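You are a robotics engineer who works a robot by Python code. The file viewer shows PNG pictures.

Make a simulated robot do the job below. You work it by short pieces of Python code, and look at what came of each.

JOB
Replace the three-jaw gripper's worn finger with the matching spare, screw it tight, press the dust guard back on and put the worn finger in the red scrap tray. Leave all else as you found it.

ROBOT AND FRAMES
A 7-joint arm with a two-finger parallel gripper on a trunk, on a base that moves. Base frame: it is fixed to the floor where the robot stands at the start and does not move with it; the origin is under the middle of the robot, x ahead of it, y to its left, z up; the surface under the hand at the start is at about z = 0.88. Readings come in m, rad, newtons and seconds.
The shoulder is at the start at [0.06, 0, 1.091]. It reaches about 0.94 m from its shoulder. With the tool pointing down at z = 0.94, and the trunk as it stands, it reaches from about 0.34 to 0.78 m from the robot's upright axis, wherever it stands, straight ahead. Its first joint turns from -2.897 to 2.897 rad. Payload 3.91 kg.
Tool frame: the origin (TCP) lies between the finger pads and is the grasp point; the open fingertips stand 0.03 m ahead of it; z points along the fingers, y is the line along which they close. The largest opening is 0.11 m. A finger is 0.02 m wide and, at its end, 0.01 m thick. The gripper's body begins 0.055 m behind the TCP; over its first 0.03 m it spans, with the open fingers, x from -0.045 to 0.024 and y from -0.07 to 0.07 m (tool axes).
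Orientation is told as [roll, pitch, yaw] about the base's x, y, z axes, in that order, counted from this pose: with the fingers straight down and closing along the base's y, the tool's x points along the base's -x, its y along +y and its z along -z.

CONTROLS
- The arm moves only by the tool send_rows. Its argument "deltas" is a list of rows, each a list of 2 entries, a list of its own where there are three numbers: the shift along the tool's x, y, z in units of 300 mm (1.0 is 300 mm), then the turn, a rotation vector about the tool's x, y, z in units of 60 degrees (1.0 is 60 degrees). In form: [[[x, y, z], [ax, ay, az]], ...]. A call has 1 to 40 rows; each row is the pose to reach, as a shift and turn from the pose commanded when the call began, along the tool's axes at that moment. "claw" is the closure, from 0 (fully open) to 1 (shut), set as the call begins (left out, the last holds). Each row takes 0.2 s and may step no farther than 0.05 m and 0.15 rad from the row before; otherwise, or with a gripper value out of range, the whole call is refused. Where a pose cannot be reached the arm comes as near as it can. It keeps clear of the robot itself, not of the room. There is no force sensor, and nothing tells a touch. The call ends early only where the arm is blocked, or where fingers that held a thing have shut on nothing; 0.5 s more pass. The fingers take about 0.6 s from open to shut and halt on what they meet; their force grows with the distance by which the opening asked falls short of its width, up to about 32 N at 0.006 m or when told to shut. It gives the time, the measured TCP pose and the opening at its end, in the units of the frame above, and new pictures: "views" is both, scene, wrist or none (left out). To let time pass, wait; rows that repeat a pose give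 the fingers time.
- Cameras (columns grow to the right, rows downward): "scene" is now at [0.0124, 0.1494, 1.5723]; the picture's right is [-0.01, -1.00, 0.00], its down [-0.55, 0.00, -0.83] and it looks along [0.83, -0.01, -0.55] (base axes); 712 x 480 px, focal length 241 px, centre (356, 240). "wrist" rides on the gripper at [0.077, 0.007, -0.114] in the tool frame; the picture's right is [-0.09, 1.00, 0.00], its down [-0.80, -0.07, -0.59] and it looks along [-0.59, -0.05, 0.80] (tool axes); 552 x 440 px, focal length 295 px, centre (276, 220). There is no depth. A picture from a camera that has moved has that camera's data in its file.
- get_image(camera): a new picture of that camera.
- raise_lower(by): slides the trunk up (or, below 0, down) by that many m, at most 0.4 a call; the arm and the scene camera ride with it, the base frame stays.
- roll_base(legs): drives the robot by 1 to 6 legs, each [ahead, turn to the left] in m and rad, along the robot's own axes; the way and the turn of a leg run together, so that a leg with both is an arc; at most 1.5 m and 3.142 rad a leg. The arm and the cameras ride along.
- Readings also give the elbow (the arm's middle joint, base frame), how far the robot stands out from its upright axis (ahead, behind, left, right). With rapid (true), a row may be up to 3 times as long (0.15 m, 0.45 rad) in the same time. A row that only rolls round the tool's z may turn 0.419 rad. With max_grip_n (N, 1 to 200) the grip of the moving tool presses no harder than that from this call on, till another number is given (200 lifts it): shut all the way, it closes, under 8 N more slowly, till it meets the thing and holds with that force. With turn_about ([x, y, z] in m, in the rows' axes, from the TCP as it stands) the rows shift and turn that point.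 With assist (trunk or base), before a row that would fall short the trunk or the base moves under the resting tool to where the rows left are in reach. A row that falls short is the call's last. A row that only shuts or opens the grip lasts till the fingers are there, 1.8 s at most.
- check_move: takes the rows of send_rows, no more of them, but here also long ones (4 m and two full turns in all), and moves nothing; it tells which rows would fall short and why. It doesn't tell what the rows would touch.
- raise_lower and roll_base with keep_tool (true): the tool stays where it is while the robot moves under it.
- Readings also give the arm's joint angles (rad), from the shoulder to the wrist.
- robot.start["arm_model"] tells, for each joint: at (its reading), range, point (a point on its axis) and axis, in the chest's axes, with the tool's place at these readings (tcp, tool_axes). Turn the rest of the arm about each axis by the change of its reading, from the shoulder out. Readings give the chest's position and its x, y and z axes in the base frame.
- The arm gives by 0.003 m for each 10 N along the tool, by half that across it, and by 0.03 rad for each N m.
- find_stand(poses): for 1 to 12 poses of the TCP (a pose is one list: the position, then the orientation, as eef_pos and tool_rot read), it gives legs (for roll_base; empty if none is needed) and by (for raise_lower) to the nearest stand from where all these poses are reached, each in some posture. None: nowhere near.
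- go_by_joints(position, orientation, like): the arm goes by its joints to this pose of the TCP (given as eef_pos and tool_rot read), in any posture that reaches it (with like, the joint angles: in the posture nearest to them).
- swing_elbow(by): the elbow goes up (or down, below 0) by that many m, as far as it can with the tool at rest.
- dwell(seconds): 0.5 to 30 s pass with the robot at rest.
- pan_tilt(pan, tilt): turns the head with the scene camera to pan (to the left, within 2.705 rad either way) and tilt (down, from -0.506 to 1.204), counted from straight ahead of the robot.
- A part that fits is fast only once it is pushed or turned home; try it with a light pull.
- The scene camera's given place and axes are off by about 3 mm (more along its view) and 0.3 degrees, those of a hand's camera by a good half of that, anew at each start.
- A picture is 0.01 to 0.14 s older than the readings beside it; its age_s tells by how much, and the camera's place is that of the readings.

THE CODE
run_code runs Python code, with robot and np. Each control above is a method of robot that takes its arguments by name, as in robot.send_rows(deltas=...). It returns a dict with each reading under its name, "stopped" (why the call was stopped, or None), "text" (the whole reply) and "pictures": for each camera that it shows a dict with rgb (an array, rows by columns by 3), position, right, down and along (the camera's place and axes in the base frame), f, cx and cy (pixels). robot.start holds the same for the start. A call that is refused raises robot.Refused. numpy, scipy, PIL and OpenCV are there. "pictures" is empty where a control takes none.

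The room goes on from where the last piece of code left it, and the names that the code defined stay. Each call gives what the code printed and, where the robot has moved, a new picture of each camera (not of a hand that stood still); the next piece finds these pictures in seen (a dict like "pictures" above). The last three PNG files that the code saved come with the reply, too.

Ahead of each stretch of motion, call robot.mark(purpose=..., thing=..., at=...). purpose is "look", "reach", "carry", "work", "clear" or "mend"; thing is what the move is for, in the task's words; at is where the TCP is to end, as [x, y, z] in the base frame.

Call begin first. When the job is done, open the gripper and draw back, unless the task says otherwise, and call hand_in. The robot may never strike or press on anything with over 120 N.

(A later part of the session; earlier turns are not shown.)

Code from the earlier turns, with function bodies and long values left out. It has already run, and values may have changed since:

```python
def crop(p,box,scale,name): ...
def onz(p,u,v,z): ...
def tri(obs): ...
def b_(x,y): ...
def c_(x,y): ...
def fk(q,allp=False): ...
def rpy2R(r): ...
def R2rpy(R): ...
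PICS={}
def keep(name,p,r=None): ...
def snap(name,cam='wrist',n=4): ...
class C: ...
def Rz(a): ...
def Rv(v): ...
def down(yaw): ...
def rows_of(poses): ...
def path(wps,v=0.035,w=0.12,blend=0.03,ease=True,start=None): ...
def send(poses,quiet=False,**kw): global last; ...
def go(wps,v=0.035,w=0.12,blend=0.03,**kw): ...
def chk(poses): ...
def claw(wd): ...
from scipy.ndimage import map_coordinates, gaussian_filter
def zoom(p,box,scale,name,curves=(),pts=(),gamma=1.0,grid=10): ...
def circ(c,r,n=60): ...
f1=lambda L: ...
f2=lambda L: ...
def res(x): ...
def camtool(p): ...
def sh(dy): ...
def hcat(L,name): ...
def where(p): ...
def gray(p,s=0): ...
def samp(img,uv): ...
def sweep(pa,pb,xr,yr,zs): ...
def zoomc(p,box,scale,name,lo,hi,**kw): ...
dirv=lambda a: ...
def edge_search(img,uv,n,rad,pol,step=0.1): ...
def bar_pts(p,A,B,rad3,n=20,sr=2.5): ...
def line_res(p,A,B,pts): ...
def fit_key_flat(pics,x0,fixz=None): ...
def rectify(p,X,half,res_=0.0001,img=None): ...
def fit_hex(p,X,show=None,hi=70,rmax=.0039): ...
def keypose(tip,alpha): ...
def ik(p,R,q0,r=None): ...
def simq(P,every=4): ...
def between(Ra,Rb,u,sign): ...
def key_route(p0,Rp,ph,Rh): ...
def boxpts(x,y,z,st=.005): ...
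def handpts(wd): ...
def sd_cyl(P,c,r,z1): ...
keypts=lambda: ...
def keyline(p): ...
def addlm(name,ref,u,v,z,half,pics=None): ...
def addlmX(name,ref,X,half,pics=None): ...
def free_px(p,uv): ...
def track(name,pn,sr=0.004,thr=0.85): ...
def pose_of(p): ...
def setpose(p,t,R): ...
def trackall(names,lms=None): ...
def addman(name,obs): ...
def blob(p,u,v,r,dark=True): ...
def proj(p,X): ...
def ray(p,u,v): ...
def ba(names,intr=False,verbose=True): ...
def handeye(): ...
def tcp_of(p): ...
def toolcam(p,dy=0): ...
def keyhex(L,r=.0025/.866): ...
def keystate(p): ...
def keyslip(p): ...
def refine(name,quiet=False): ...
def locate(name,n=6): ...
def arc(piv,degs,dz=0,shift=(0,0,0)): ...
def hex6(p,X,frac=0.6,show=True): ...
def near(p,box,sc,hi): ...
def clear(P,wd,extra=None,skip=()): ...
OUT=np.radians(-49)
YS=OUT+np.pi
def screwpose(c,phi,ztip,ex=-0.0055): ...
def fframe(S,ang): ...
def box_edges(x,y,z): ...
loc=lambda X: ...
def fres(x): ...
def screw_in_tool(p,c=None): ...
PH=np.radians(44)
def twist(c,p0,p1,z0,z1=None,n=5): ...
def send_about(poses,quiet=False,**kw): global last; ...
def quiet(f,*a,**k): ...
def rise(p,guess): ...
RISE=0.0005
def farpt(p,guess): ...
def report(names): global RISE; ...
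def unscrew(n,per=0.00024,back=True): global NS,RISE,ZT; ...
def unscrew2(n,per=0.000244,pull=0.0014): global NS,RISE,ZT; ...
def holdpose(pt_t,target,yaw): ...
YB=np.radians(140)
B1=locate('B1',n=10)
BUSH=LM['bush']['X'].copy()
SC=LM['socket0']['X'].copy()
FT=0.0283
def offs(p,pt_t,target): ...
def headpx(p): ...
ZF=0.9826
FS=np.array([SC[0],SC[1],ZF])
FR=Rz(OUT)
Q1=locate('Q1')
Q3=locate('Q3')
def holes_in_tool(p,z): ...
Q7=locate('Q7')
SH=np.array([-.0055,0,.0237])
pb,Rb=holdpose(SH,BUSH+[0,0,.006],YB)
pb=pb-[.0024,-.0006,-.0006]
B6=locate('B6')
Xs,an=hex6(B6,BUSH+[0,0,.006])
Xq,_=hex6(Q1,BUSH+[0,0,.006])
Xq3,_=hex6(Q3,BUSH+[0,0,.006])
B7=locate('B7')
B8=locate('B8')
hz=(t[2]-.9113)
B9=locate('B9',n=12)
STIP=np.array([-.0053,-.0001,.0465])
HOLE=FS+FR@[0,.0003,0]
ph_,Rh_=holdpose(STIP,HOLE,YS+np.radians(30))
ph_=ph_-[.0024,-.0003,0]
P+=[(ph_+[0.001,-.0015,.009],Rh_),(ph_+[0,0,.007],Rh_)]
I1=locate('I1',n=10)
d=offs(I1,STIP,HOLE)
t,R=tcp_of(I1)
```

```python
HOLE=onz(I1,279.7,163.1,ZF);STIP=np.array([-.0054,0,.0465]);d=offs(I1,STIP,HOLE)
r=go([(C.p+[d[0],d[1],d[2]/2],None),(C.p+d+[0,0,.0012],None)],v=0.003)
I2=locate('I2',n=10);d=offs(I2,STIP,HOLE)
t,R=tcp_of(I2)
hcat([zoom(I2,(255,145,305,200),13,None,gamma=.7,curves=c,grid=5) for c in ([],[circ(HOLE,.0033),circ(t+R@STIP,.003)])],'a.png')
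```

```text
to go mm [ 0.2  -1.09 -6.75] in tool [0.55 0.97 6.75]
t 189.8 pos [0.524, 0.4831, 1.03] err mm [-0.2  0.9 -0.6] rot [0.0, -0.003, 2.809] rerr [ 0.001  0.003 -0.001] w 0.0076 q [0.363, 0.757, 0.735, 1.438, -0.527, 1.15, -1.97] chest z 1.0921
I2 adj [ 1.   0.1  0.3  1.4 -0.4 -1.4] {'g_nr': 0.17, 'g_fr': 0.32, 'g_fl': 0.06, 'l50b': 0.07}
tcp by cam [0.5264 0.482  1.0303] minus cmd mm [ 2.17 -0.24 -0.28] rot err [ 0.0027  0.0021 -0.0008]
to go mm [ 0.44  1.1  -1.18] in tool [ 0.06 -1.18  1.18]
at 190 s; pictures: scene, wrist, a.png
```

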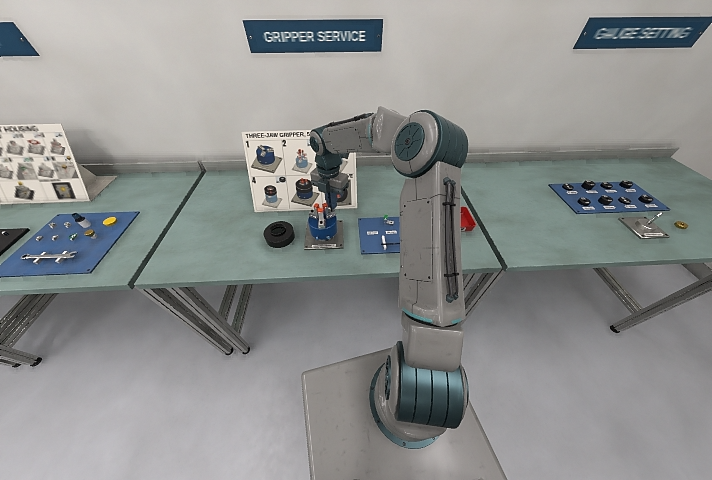

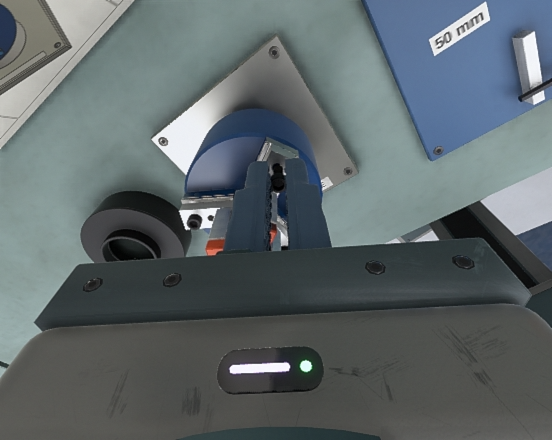

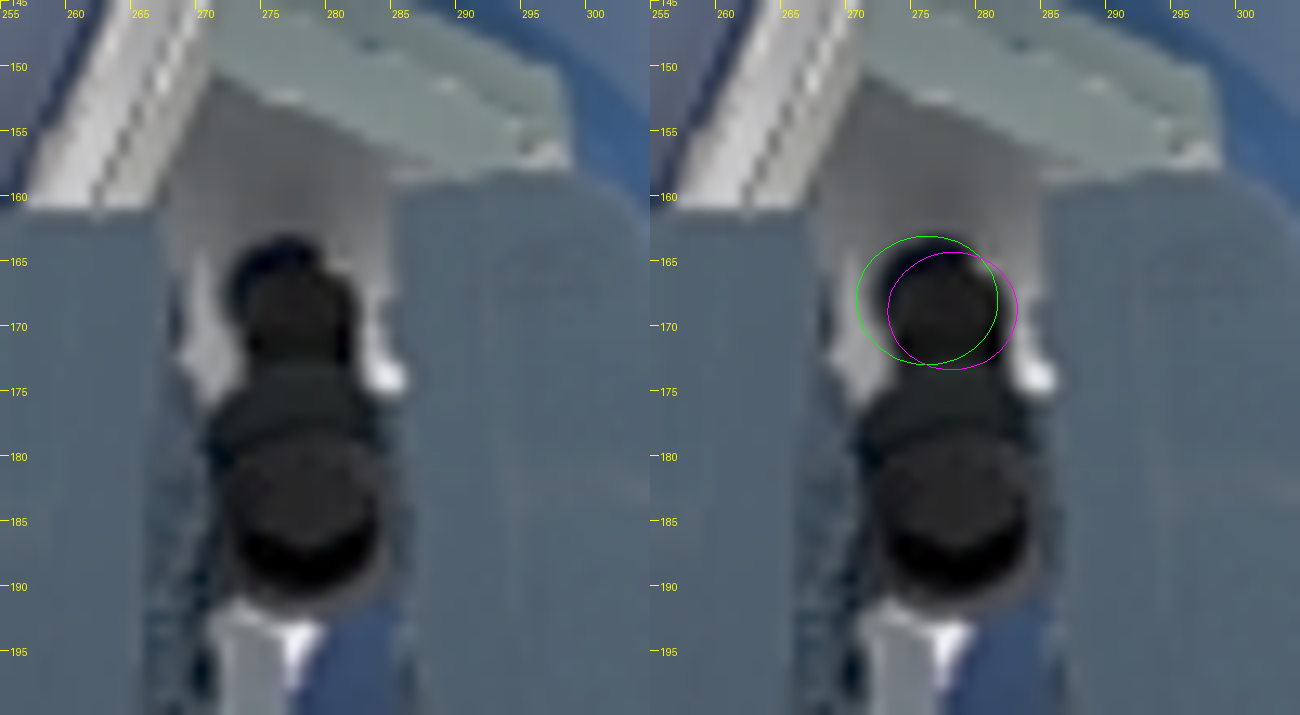

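```python
dd=np.array([d[0],d[1],0])*0.7
r=send([(C.p+dd+[0,0,-z],C.R) for z in (.0003,.0008)])
I3=locate('I3',n=8);d=offs(I3,STIP,HOLE)
def showins(p):
    t,R=tcp_of(p)
    hcat([zoom(p,(255,145,305,200),13,None,gamma=.7,curves=c,grid=5) for c in ([],[circ(HOLE,.0033),circ(t+R@STIP,.003)])],'a.png')
showins(I3)
```

```text
t 190.5 pos [0.5236, 0.4833, 1.0291] err mm [-0.9  0.3 -0.7] rot [0.0, -0.003, 2.809] rerr [ 0.001  0.003 -0.001] w 0.0076 q [0.361, 0.759, 0.735, 1.436, -0.529, 1.15, -1.97] chest z 1.0921
I3 adj [ 0.6  0.3  0.4  1.8 -0.  -1.6] {'g_nr': 0.09, 'g_fr': 0.34, 'g_fl': 0.08, 'l50b': 0.08}
tcp by cam [0.5266 0.4825 1.0295] minus cmd mm [ 2.04 -0.5  -0.28] rot err [ 0.0024  0.0003 -0.0005]
to go mm [ 0.18  0.6  -0.38] in tool [-0.03 -0.62  0.38]
at 191 s; pictures: scene, wrist, a.png
```

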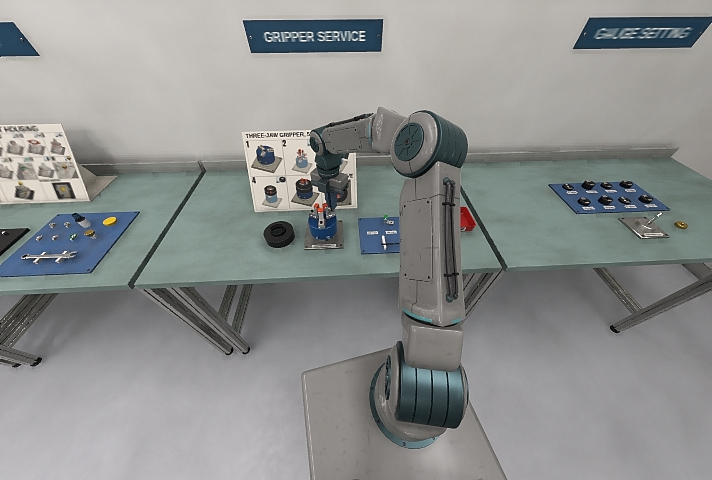

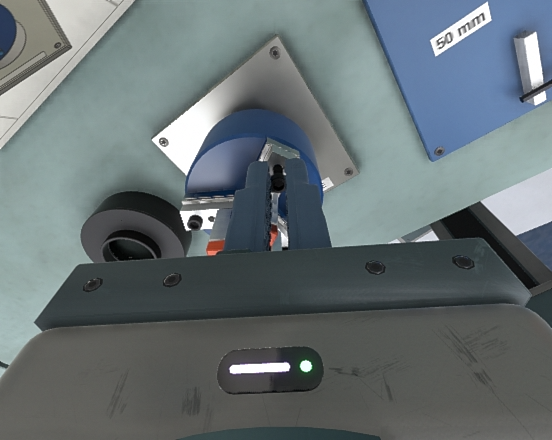

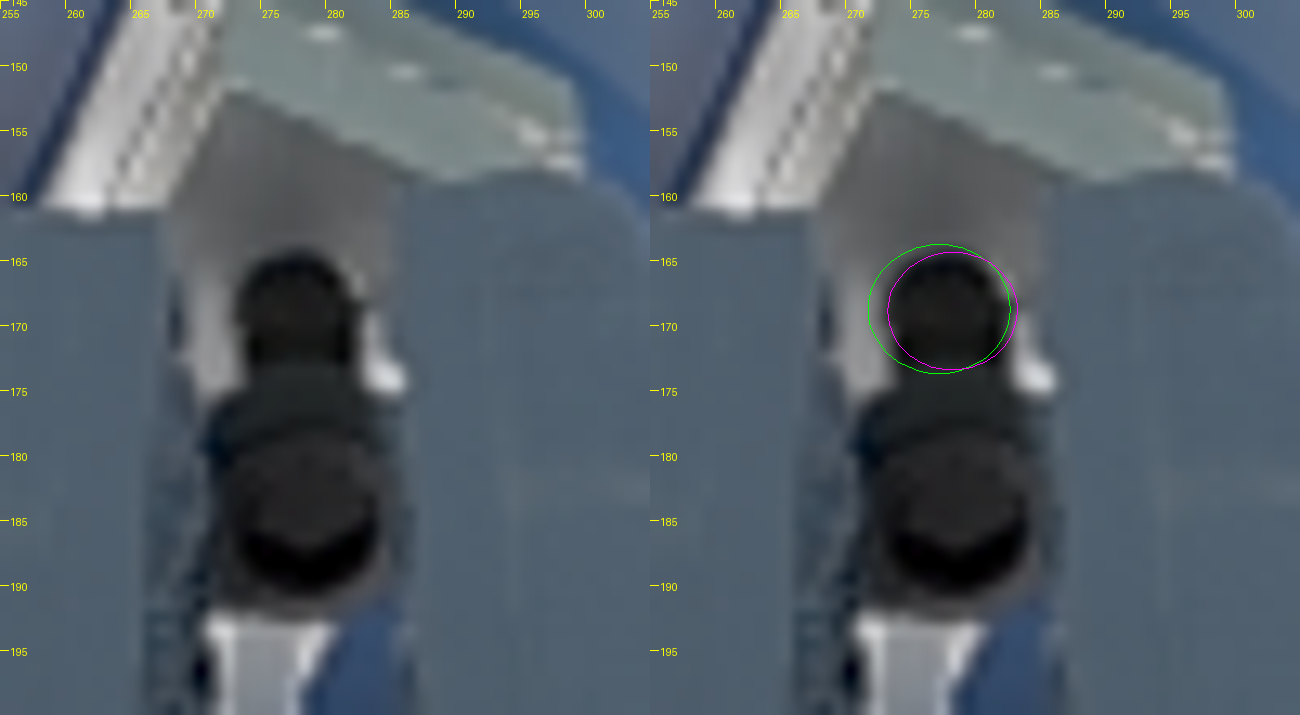

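```python
dd=np.array([d[0],d[1],0])*0.6
r=send([(C.p+dd+[0,0,-z],C.R) for z in (.0003,.0012,.0025,.004)])
I4=locate('I4',n=8);d=offs(I4,STIP,FS)
def headv(p):
    uv=np.array([[276.5,192.8],[278.3,193],[280,192.8]]);e,_=edge_search(np.asarray(p['rgb'],float)[...,2],uv,np.tile([0,1.],(3,1)),3,1);return e[:,1].mean().round(2)
print(headv(I1),headv(I3),headv(I4))
if d[2]>0.0027:
    r=go([(C.p+[d[0]*.5,d[1]*.5,-(0.0095-d[2])],None)],v=0.002)
    I5=locate('I5',n=8);d=offs(I5,STIP,FS);print(headv(I5));showins(I5)
else: showins(I4)
```

```text
t 191.7 pos [0.524, 0.4832, 1.0251] err mm [-0.6 -0.2 -0.7] rot [0.0, -0.003, 2.809] rerr [ 0.001  0.003 -0.001] w 0.0076 q [0.36, 0.764, 0.731, 1.438, -0.531, 1.143, -1.969] chest z 1.0921
I4 adj [ 0.6  0.4  1.1  1.5  0.4 -1.9] {'g_nr': 0.18, 'g_fr': 0.25, 'g_fl': 0.07, 'l50b': 0.06}
tcp by cam [0.5268 0.483  1.0259] minus cmd mm [ 2.14 -0.35  0.19] rot err [ 0.0028  0.0012 -0.0006]
to go mm [-0.4  -0.26  3.14] in tool [-0.3   0.36 -3.14]
192.26 192.98 193.06
t 192.9 pos [0.5249, 0.4834, 1.0206] err mm [0.5 0.2 1.2] rot [0.0, -0.003, 2.809] rerr [ 0.001  0.003 -0.001] w 0.0076 q [0.358, 0.771, 0.728, 1.443, -0.536, 1.133, -1.965] chest z 1.0922
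I5 adj [ 0.2  1.6  0.9  1.8  0.4 -1.6] {'g_nr': 0.28, 'g_fr': 0.22, 'g_fl': 0.03, 'l50b': 0.11}
tcp by cam [0.5271 0.4827 1.0205] minus cmd mm [ 2.7  -0.56  1.09] rot err [ 0.0029  0.001  -0.0008]
to go mm [-0.76  0.07  8.6 ] in tool [-0.76  0.16 -8.6 ]
192.8
at 193 s; pictures: scene, wrist, a.png
```

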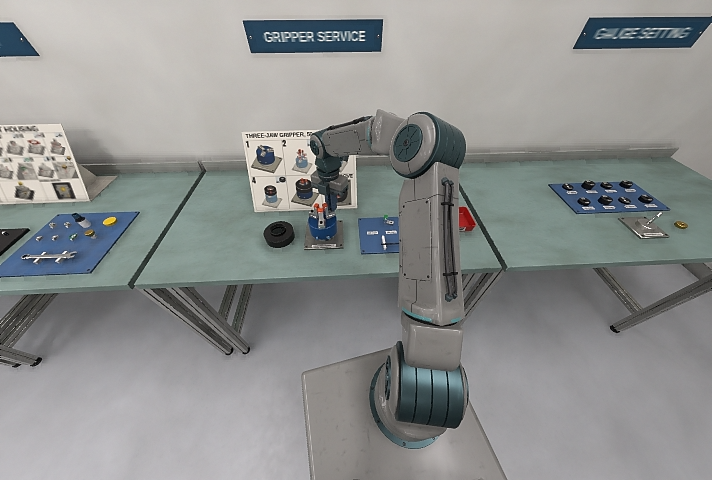

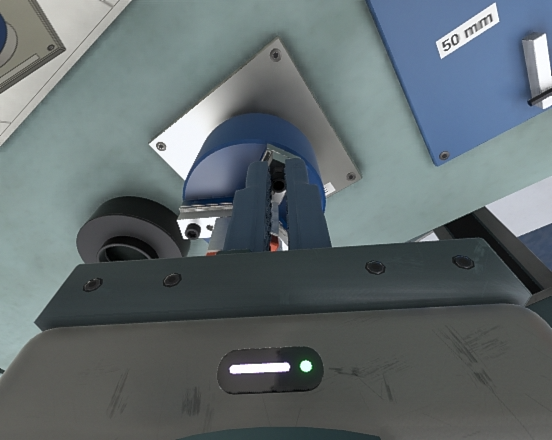

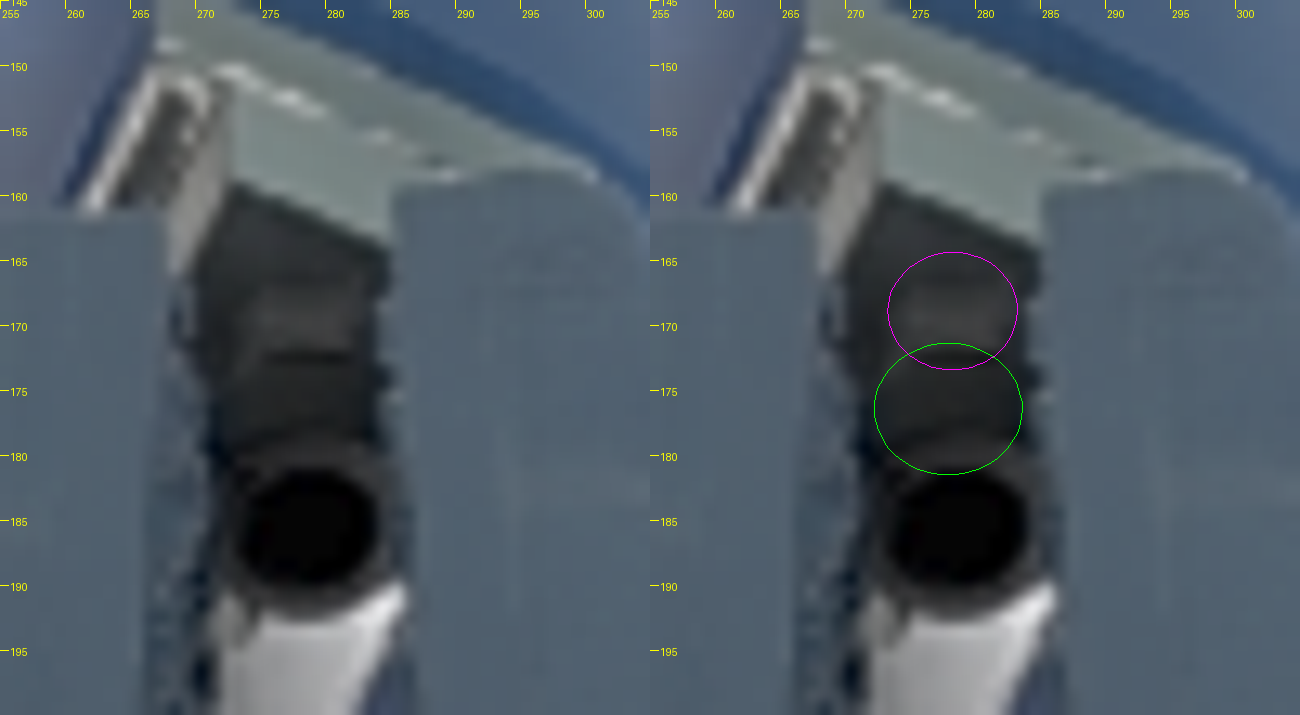

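```python
robot.mark(purpose='work',thing='screw',at=list(screwpose(SC,-PH,.984)[0]))
r=send([(C.p+[-.0003,0,-z],C.R) for z in (.0008,.0016,.0024)])
I6=locate('I6',n=8);d=offs(I6,STIP,FS);print(headv(I6),'rise',farpt(I5,.0065),farpt(I6,.005),farpt(PICS['Ua19'],.0045))
print(C.p+C.R@[-.0055,0,FT])
showins(I6)
```

```text
t 193.6 pos [0.5249, 0.4833, 1.0206] err mm [0.8 0.1 3.6] rot [-0.002, -0.001, 2.809] rerr [ 0.002  0.    -0.001] w 0.0076 q [0.358, 0.77, 0.728, 1.445, -0.536, 1.129, -1.965] chest z 1.0922
I6 adj [-0.2  0.5  0.2  1.7  0.3 -0.6] {'g_nr': 0.09, 'g_fr': 0.19, 'g_fl': 0.05, 'l50b': 0.07}
tcp by cam [0.527  0.4825 1.0205] minus cmd mm [ 2.92 -0.69  3.55] rot err [ 0.0053 -0.0022 -0.0012]
to go mm [-0.83  0.09  8.55] in tool [-0.82  0.14 -8.55]
192.78 rise 0.004247472195605429 0.004314626238020549 0.003995203384000775
[0.5189 0.485  0.9887]
at 194 s; pictures: scene, wrist, a.png
```

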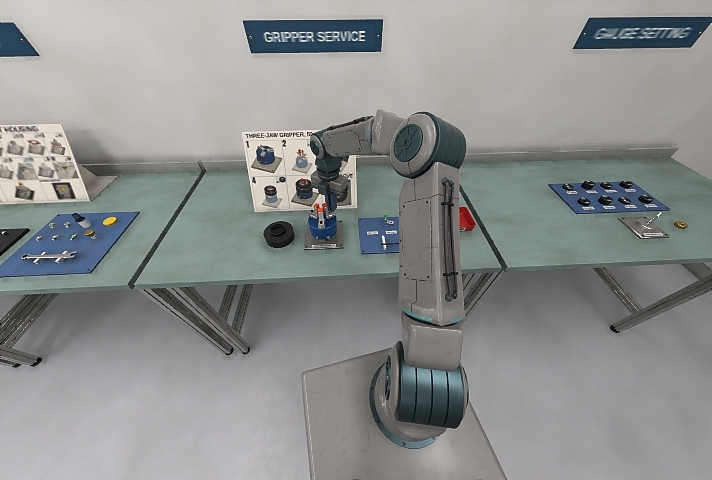

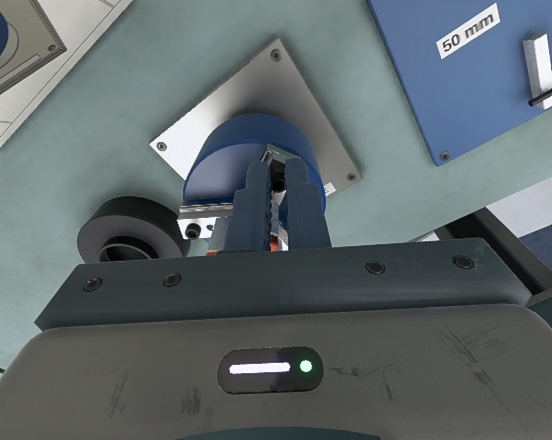

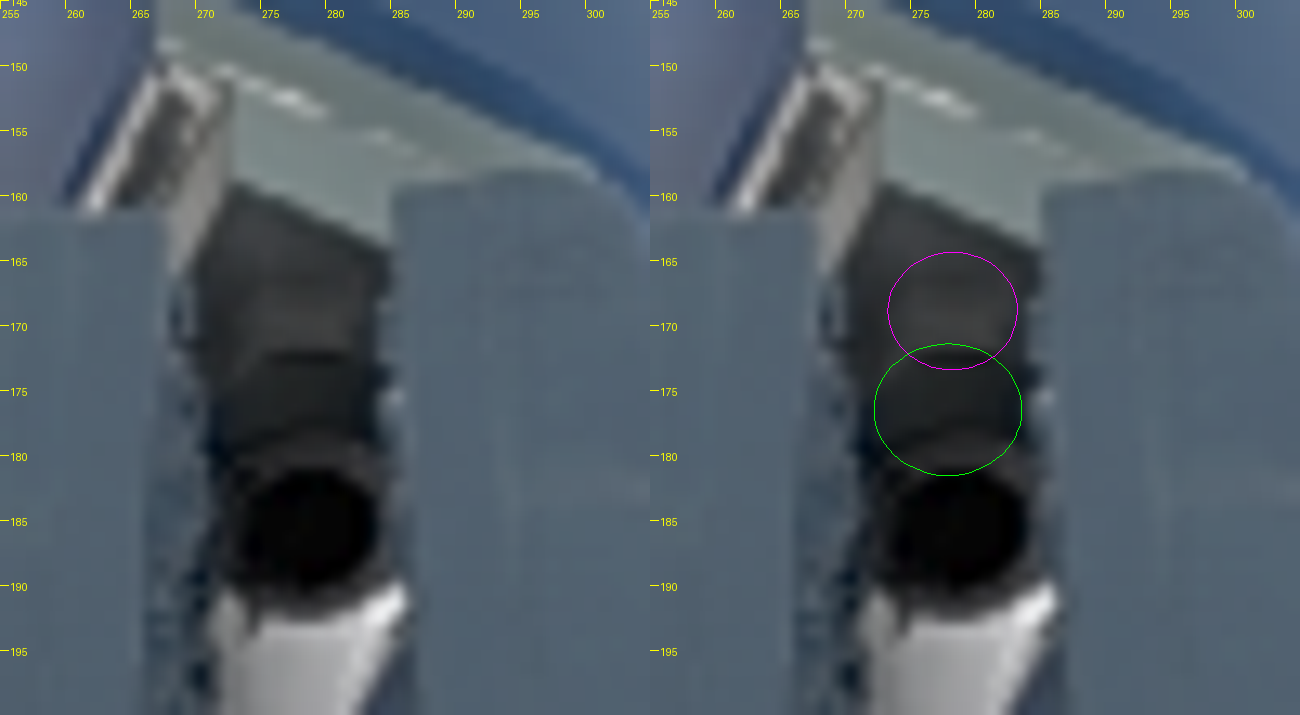

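```python
def cs(phi): u=(phi+PH)/(2*PH);return np.array([0.5206,0.4853])*(1-u)+np.array([0.5196,0.4851])*u
def twist2(p0,p1,z0,z1=None,n=7):
    z1=z0 if z1 is None else z1
    st=np.ones(n);st[0]=st[-1]=.55;u=np.cumsum(st)/st.sum()
    return [screwpose(cs(p0+(p1-p0)*x),p0+(p1-p0)*x,z0+(z1-z0)*x) for x in u]
r=send_about(twist2(np.radians(30),-PH,.9895,.9897,n=7),rapid=True,views='wrist')
keep('Db0',r['pictures']['wrist'],r)
ND=0;EXP=0.0048
def screwin(n,per=0.000244,press=0.001):
    global ND,EXP,RISE
    names=[];RISE=EXP
    for i in range(n):
        ND+=1;zt=0.9834+max(EXP,0)
        r=send_about([screwpose(cs(-PH),-PH,zt)]+twist2(-PH,PH,zt,n=6),claw=claw(0.0165),rapid=True,quiet=True,views='wrist')
        keep('Da%d'%ND,r['pictures']['wrist'],r);names.append('Da%d'%ND)
        if r['stopped']: break
        p0=screwpose(cs(PH),PH,zt)
        r=send_about([p0,p0]+twist2(PH,-PH,zt-press,zt-press-per,n=7),claw=1.0,rapid=True,quiet=True,views='wrist');EXP-=per
        keep('Db%d'%ND,r['pictures']['wrist'],r);names.append('Db%d'%ND)
        if r['stopped'] or r['gripper_width']<0.006: print('check!');break
    print('t',r['time'],'expected',EXP);report(names)
    hcat([zoom(PICS[k],(240,140,320,230),8,None,gamma=.7,curves=[circ(SC,.005)]) for k in names[-2:]],'a.png')
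screwin(3)
RISE=.0048;report(['Db0'])
```

```text
t 195.4 err mm [0.5 0.7 1.4] rerr [ 0.004 -0.     0.001] w 0.0076 q [0.19, 0.681, 0.429, 1.47, -0.302, 1.056, -0.829]
t 208.2 expected 0.004067999999999999
Da1 w 0.0165 rise 4.02 / 3.97 hex 15 [-6.   0.2 23.7] off 0.2 tipz 0.9880
Db1 w 0.0088 rise 4.05 / 4.62 hex 51 [-5.3  0.3 22.7] off 0.0 tipz 0.9871
Da2 w 0.017 rise 3.64 / 3.77 hex 9 [-6.1 -0.2 23.8] off 0.0 tipz 0.9877
Db2 w 0.0085 rise 4.24 / 4.51 hex 42 [-5.   0.5 22.2] off 0.2 tipz 0.9868
Da3 w 0.0169 rise 3.52 / 3.52 hex 36 [-6.5 -0.  24.1] off 0.2 tipz 0.9879
Db3 w 0.0084 rise 3.90 / 4.12 hex 31 [-5.4  0.2 22.6] off 0.1 tipz 0.9868
Db0 w 0.0076 rise 5.21 / 5.05 hex 38 [-5.3  0.4 25.9] off 0.1 tipz 0.9915
at 208 s; pictures: scene, wrist, a.png
```

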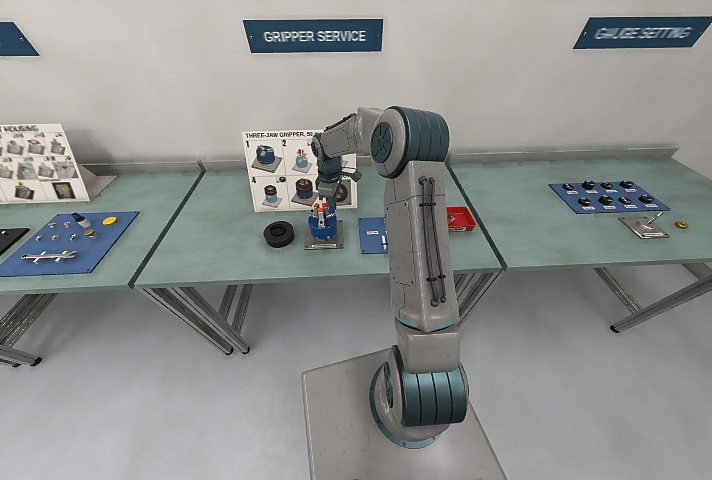

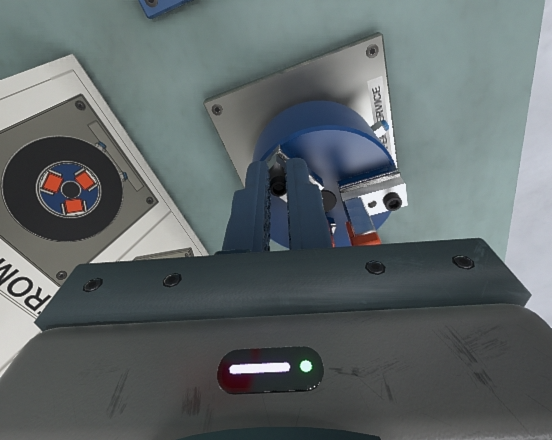

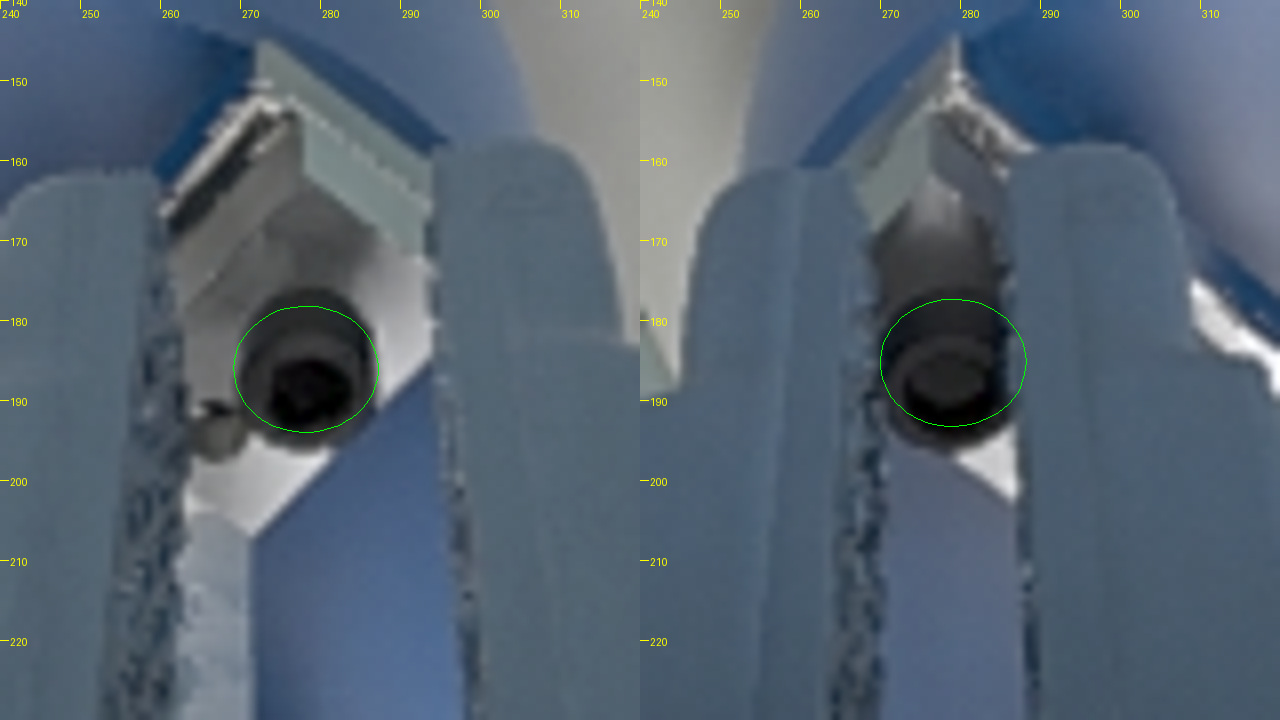

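```python
screwin(14,press=0.0002)
```

```text
t 272.3 expected 0.0006519999999999996
Da4 w 0.0164 rise 2.84 / 3.07 hex 20 [-6.4  0.5 24.1] off 0.1 tipz 0.9873
Db4 w 0.0087 rise 4.62 / 4.11 hex 45 [-5.3  0.6 21.8] off 0.3 tipz 0.9868
Da5 w 0.0167 rise 2.65 / 3.00 hex 48 [-6.4  0.5 24.5] off 0.1 tipz 0.9875
Db5 w 0.0082 rise 3.49 / 3.83 hex 39 [-5.3  0.3 22.8] off 0.0 tipz 0.9866
Da6 w 0.0167 rise 2.77 / 2.78 hex 33 [-6.5 -0.2 24. ] off 0.1 tipz 0.9870
Db6 w 0.0087 rise 3.71 / 3.43 hex 37 [-5.6  0.6 21.9] off 0.4 tipz 0.9859
Da7 w 0.0166 rise 2.75 / 2.45 hex 58 [-6.3  0.8 24.1] off 0.1 tipz 0.9872
Db7 w 0.0083 rise 2.93 / 3.23 hex 40 [-5.3  0.3 23. ] off 0.0 tipz 0.9863
Da8 w 0.0164 rise 2.12 / 2.09 hex 24 [-6.5  0.1 24.7] off 0.1 tipz 0.9871
Db8 w 0.0089 rise 2.52 / 2.79 hex 45 [-5.6  0.4 23.3] off 0.2 tipz 0.9861
Da9 w 0.0171 rise 2.35 / 1.80 hex 36 [-6.4  0.7 23.9] off 0.6 tipz 0.9866
Db9 w 0.0081 rise 2.15 / 2.56 hex 42 [-5.5  0.3 23.2] off 0.0 tipz 0.9857
Da10 w 0.0163 rise 1.27 / 1.54 hex 21 [-6.7  0.4 24.8] off 0.1 tipz 0.9864
Db10 w 0.009 rise 2.88 / 2.52 hex 40 [-5.5  0.5 22.2] off 0.2 tipz 0.9854
Da11 w 0.017 rise 1.70 / 1.64 hex 45 [-6.7 -0.4 24.3] off 0.3 tipz 0.9864
Db11 w 0.0084 rise 2.87 / 2.28 hex 33 [-6.   0.6 22.5] off 0.1 tipz 0.9857
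Da12 w 0.0165 rise 1.33 / 1.20 hex 3 [-6.9  0.4 24.2] off 0.1 tipz 0.9858
Db12 w 0.009 rise 2.83 / 2.12 hex 18 [-5.8  0.7 21.9] off 0.3 tipz 0.9850
Da13 w 0.0167 rise 1.05 / 1.08 hex 4 [-6.3 -0.3 25.4] off 0.0 tipz 0.9868
Db13 w 0.0084 rise 2.38 / 1.85 hex 36 [-5.4  0.3 22.6] off 0.1 tipz 0.9853
Da14 w 0.0164 rise 0.98 / 0.60 hex 20 [-6.9  0.  24. ] off 0.1 tipz 0.9853
Db14 w 0.0088 rise 2.19 / 1.31 hex 40 [-5.8  0.7 21.9] off 0.6 tipz 0.9844
Da15 w 0.0168 rise 0.58 / 0.77 hex 0 [-6.7  0.  25.3] off 0.1 tipz 0.9862
Db15 w 0.0085 rise 1.47 / 1.18 hex 35 [-5.5  0.2 23.1] off 0.1 tipz 0.9849
Da16 w 0.0167 rise 0.48 / 0.19 hex 32 [-7.2 -0.6 24.4] off 0.2 tipz 0.9852
Db16 w 0.0084 rise 1.74 / 1.05 hex 21 [-6.   0.6 22.3] off 0.4 tipz 0.9844
Da17 w 0.0166 rise -0.06 / 0.28 hex 13 [-6.3  0.3 25. ] off 0.0 tipz 0.9853
Db17 w 0.0089 rise 0.52 / 0.85 hex 39 [-5.7  0.4 23.9] off 0.0 tipz 0.9847
at 272 s; pictures: scene, wrist, a.png
```

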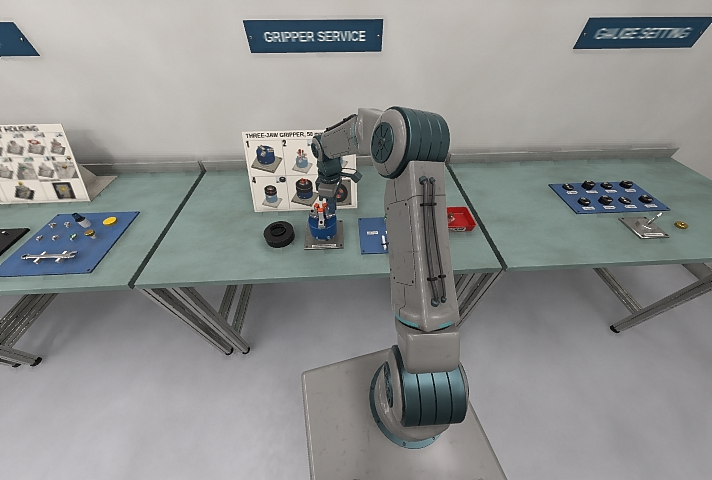

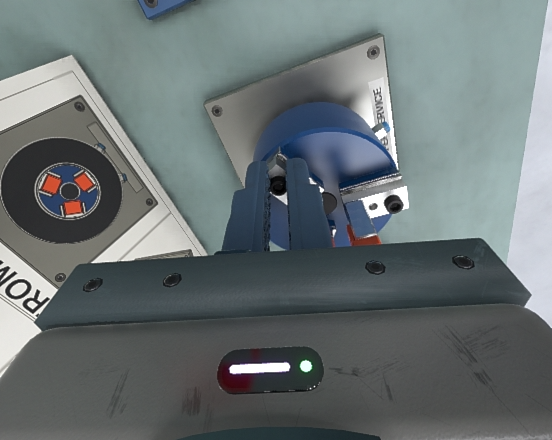

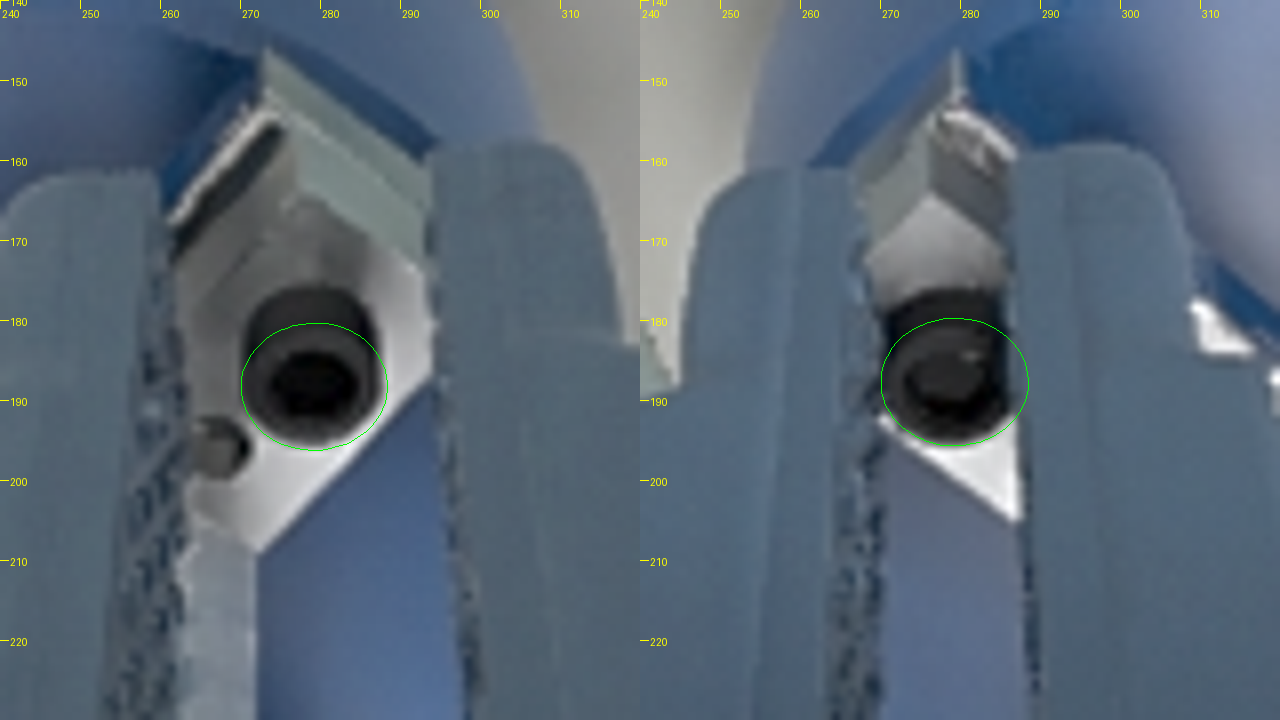

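```python
screwin(2,press=0.0)
zt=0.9835
r=send_about([screwpose(cs(-PH),-PH,zt)]+twist2(-PH,PH,zt,n=6),claw=claw(0.0165),rapid=True,quiet=True,views='wrist')
E0=keep('E0',r['pictures']['wrist'],r)
p0=screwpose(cs(PH),PH,zt)
r=send_about([p0,p0,p0]+twist2(PH,-PH,zt,zt-.0001,n=12),claw=1.0)
E1=locate('E1',n=12);RISE=0.0002;report(['E0','E1'])
hcat([near(PICS[k],(266,174,292,200),13,80) for k in ['Db17','Db18','Db19','E1']],'b.png')
zoom(E1,(240,140,320,230),8,'a.png',gamma=.7)
```

```text
t 281.2 expected 0.00016399999999999962
Da18 w 0.0168 rise -0.44 / -0.25 hex 32 [-6.9  0.2 25.2] off 0.1 tipz 0.9850
Db18 w 0.0083 rise -0.15 / 0.40 hex 43 [-6.1  0.3 24.1] off 0.1 tipz 0.9843
Da19 w 0.0165 rise -0.39 / -0.53 hex 12 [-6.4  0.3 25.2] off 0.1 tipz 0.9851
Db19 w 0.0089 rise -0.29 / 0.43 hex 46 [-5.5  0.5 24.3] off 0.2 tipz 0.9844
t 286.8 err mm [ 0.3 -1.   1.1] rerr [ 0.005 -0.004 -0.003] w 0.0082 q [0.195, 0.686, 0.433, 1.482, -0.309, 1.038, -0.822]
E1 adj [-0.8  1.4 -0.2  0.4 -1.   3.3] {'g_nr': 0.06, 'g_fr': 0.12, 'cardBL': 0.13, 'cardBR': 0.07}
tcp by cam [0.521  0.478  1.0126] minus cmd mm [ 0.72 -1.76  0.9 ] rot err [ 0.0047 -0.0026 -0.0005]
E0 w 0.0165 rise 0.13 / -0.92 hex 13 [-7.1 -0.8 24.5] off 0.3 tipz 0.9849
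E1 w 0.0082 rise 0.50 / 0.05 hex 49 [-6.5  0.4 23.5] off 0.2 tipz 0.9843
at 287 s; pictures: scene, wrist, b.png, a.png
```

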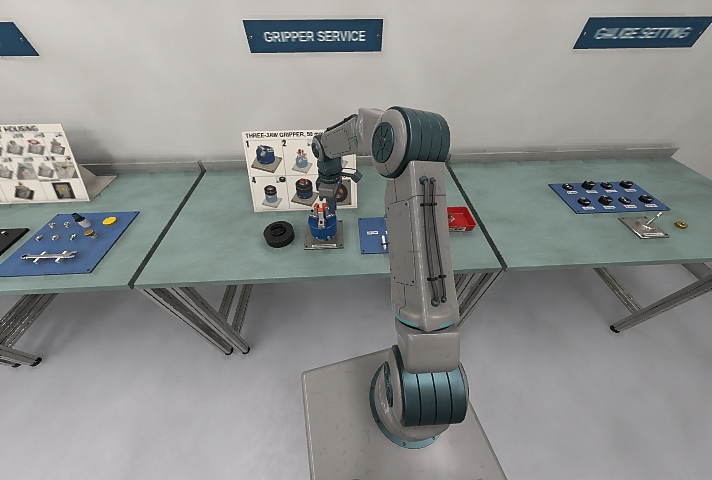

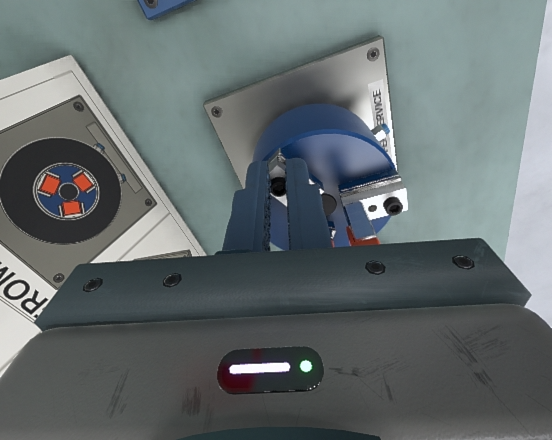

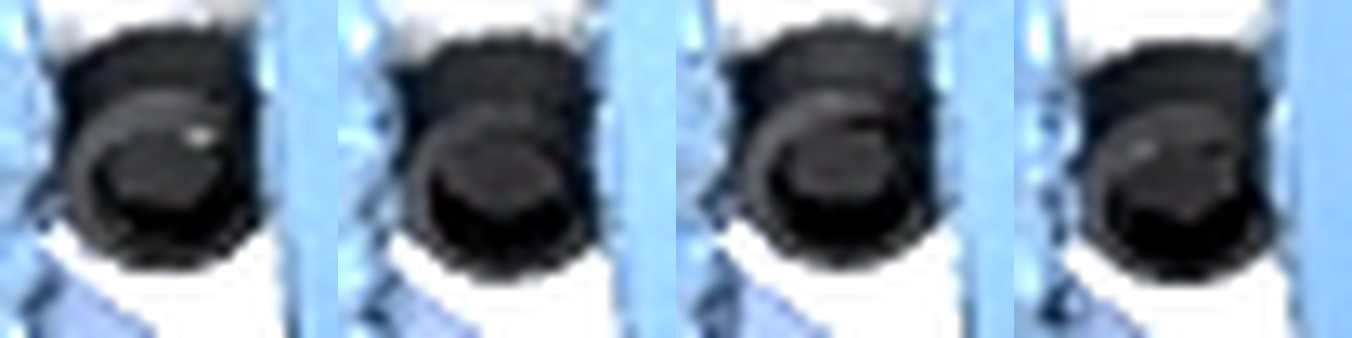

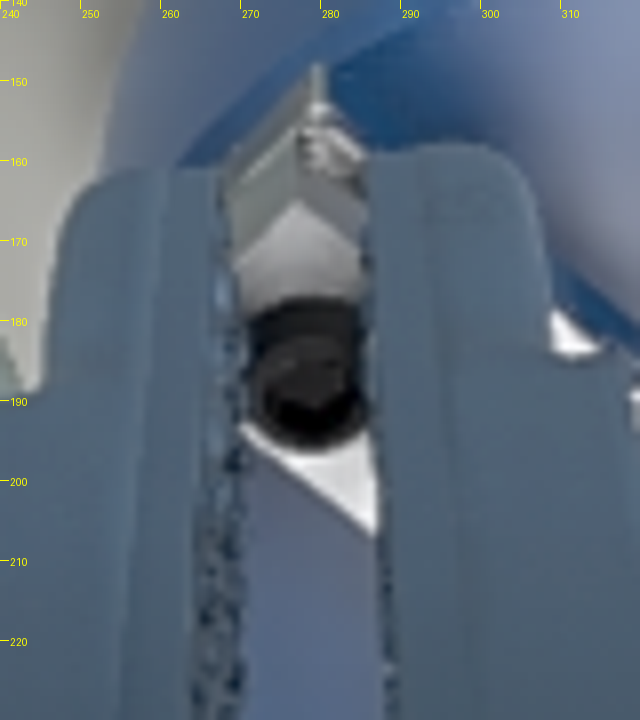

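```python
r=send_about([screwpose(cs(-PH),-PH,zt)]*3+twist2(-PH,PH,zt,n=6),claw=claw(0.0165),rapid=True,quiet=True,views='wrist')
E2=keep('E2',r['pictures']['wrist'],r)
p0=screwpose(cs(PH),PH,zt)
r=send_about([p0,p0,p0]+twist2(PH,-PH,zt,zt-.0001,n=12),claw=1.0)
E3=locate('E3',n=12);RISE=0.0;report(['E2','E3'])
hcat([near(PICS[k],(266,174,292,200),13,80) for k in ['E0','E2','E1','E3']],'b.png')
zoom(E3,(240,140,320,230),8,'a.png',gamma=.7)
```

```text
t 293.0 err mm [-0.4 -1.3  2.6] rerr [ 0.004 -0.004 -0.001] w 0.0085 q [0.195, 0.684, 0.433, 1.484, -0.312, 1.037, -0.82]
E3 adj [ 0.2  0.  -0.9 -0.1 -0.7 -1.4] {'g_nr': 0.07, 'g_fr': 0.15, 'cardBL': 0.03, 'cardBR': 0.04}
tcp by cam [0.5212 0.4776 1.0128] minus cmd mm [ 0.91 -2.22  1.08] rot err [ 0.0036 -0.0044 -0.0016]
E2 w 0.0163 rise -0.50 / -1.10 hex 36 [-7.2 -0.5 25.3] off 0.1 tipz 0.9851
E3 w 0.0085 rise -0.34 / 0.12 hex 44 [-6.9  0.2 24.5] off 0.4 tipz 0.9845
at 293 s; pictures: scene, wrist, b.png, a.png
```

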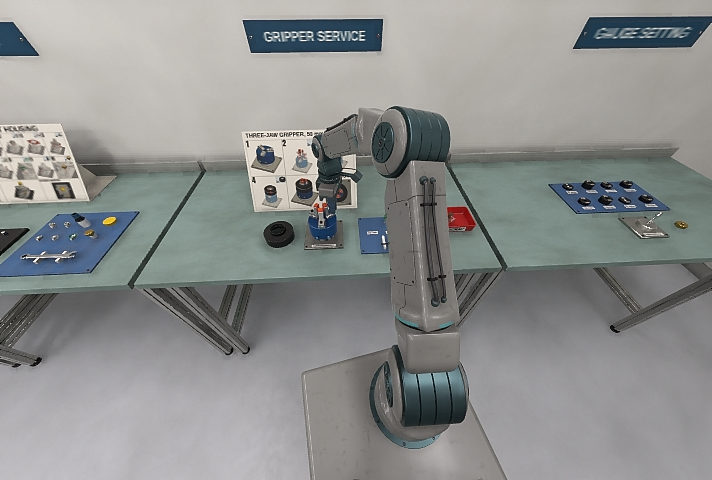

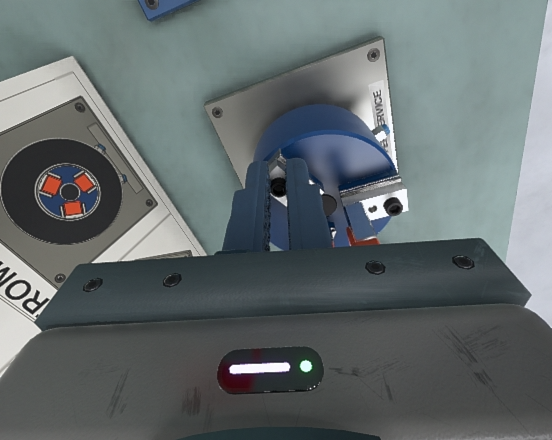

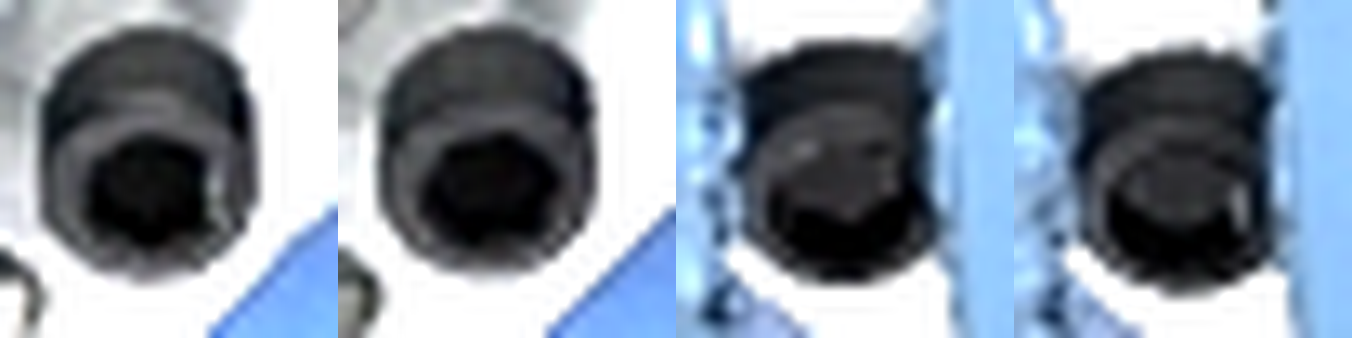

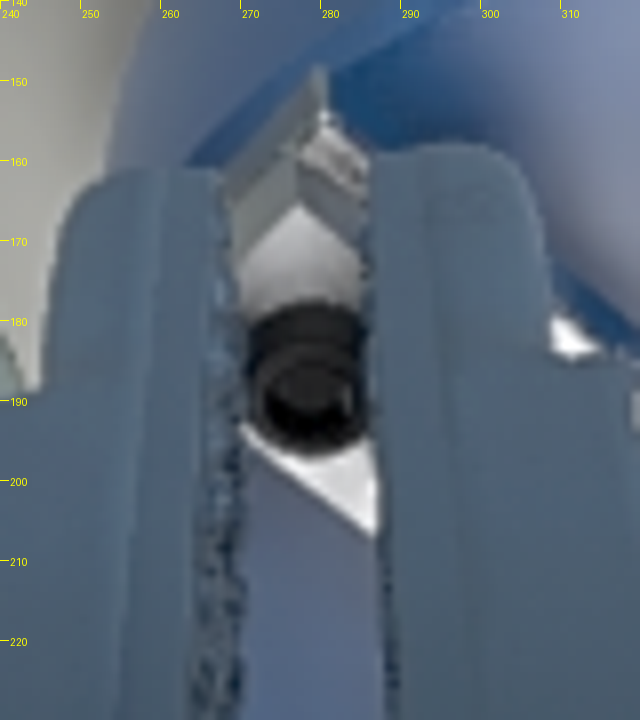

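```python
def sock_fit(p,X,ret=False,ap=.00258,dep=.0035,ss=4):
    """fit a ray-cast hex socket; returns the corner angle (deg mod 60)"""
    X=np.array(X,float);c=proj(p,X);rp=.0052*p['f']/((X-p['position'])@p['along'])+3
    u0,v0=int(c[0]-rp),int(c[1]-rp);n=int(2*rp)+2
    g=gray(p)[v0:v0+n,u0:u0+n]
    U,V=np.meshgrid(u0+(np.arange(n*ss)+.5)/ss,v0+(np.arange(n*ss)+.5)/ss)
    D=p['along']+p['right']*((U-p['cx'])/p['f'])[...,None]+p['down']*((V-p['cy'])/p['f'])[...,None];D=D/-D[...,2:3]
    T=(p['position']+D*(p['position'][2]-X[2])-X)[...,:2];D=D[...,:2]
    dn=lambda a:gaussian_filter(a.astype(float),ss*.45).reshape(n,ss,n,ss).mean((1,3))
    m=dn(np.linalg.norm(T,axis=-1)<.0037)>.5
    def cost(a,dx,dy):
        t=T-[dx,dy];N=np.array([[np.cos(a+np.pi/6+k*np.pi/3),np.sin(a+np.pi/6+k*np.pi/3)] for k in range(6)])
        d0=t@N.T;dd=D@N.T;ins=d0.max(-1)<ap
        s_=np.where(dd>1e-9,(ap-d0)/np.maximum(dd,1e-9),1);fl=ins&(s_.min(-1)>dep);wl=ins&~fl
        top=~ins
        M=np.stack([dn(top)[m],dn(fl)[m],dn(wl)[m],dn(top*t[...,0]*300)[m],dn(top*t[...,1]*300)[m]],1)
        y=np.minimum(g[m],np.percentile(g[m],92));e=M@np.linalg.lstsq(M,y,rcond=None)[0]-y;return np.abs(e).mean()
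    best=(0,0,0)
    for st,rg in [(.0003,2),(.0001,2)]:
        best=min(((a,best[1]+i*st,best[2]+j*st) for a in np.radians(np.arange(0,60,10)) for i in range(-rg,rg+1) for j in range(-rg,rg+1)),key=lambda x:cost(*x))
    A=np.arange(0,60,2);cs_=np.array([cost(np.radians(a),*best[1:]) for a in A]);h=-(cs_*np.exp(6j*np.radians(A))).mean()
    return round(float(np.degrees(np.angle(h))/6%60),1),round(float(2*abs(h)/cs_.mean()),2),np.round(np.array(best[1:])*1e3,1)
for k,z in [('W9',0),('H1',0),('H8',.0002),('F1',.0003),('F2',.0004),('F3',0),('F4',.0007),('Db17',.0008),('Da18',0),('Db18',.0005),('Da19',-.0003),('Db19',.0003),('E0',-.0005),('E1',0),('E2',-.0006),('E3',0)]:
    print(k,sock_fit(PICS[k],SC+[0,0,z]))
```

```text
W9 (9.1, 0.04, array([ 0.1, -0.1]))
H1 (10.0, 0.09, array([0., 0.]))
H8 (31.0, 0.08, array([0.1, 0. ]))
F1 (31.3, 0.04, array([0.3, 0. ]))
F2 (36.7, 0.07, array([0.3, 0.1]))
F3 (11.1, 0.02, array([0., 0.]))
F4 (50.7, 0.12, array([ 0.4, -0.1]))
Db17 (46.4, 0.06, array([0.4, 0.1]))
Da18 (31.1, 0.02, array([ 0.2, -0.3]))
Db18 (28.9, 0.03, array([0.5, 0.1]))
Da19 (19.1, 0.07, array([0.2, 0. ]))
Db19 (47.7, 0.06, array([0.3, 0.2]))
E0 (50.7, 0.1, array([0.5, 0.2]))
E1 (39.3, 0.05, array([0.4, 0.3]))
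E2 (32.3, 0.08, array([0.3, 0.1]))
E3 (17.8, 0.02, array([0.8, 0.2]))
at 293 s; pictures: none, as the robot has not moved
```

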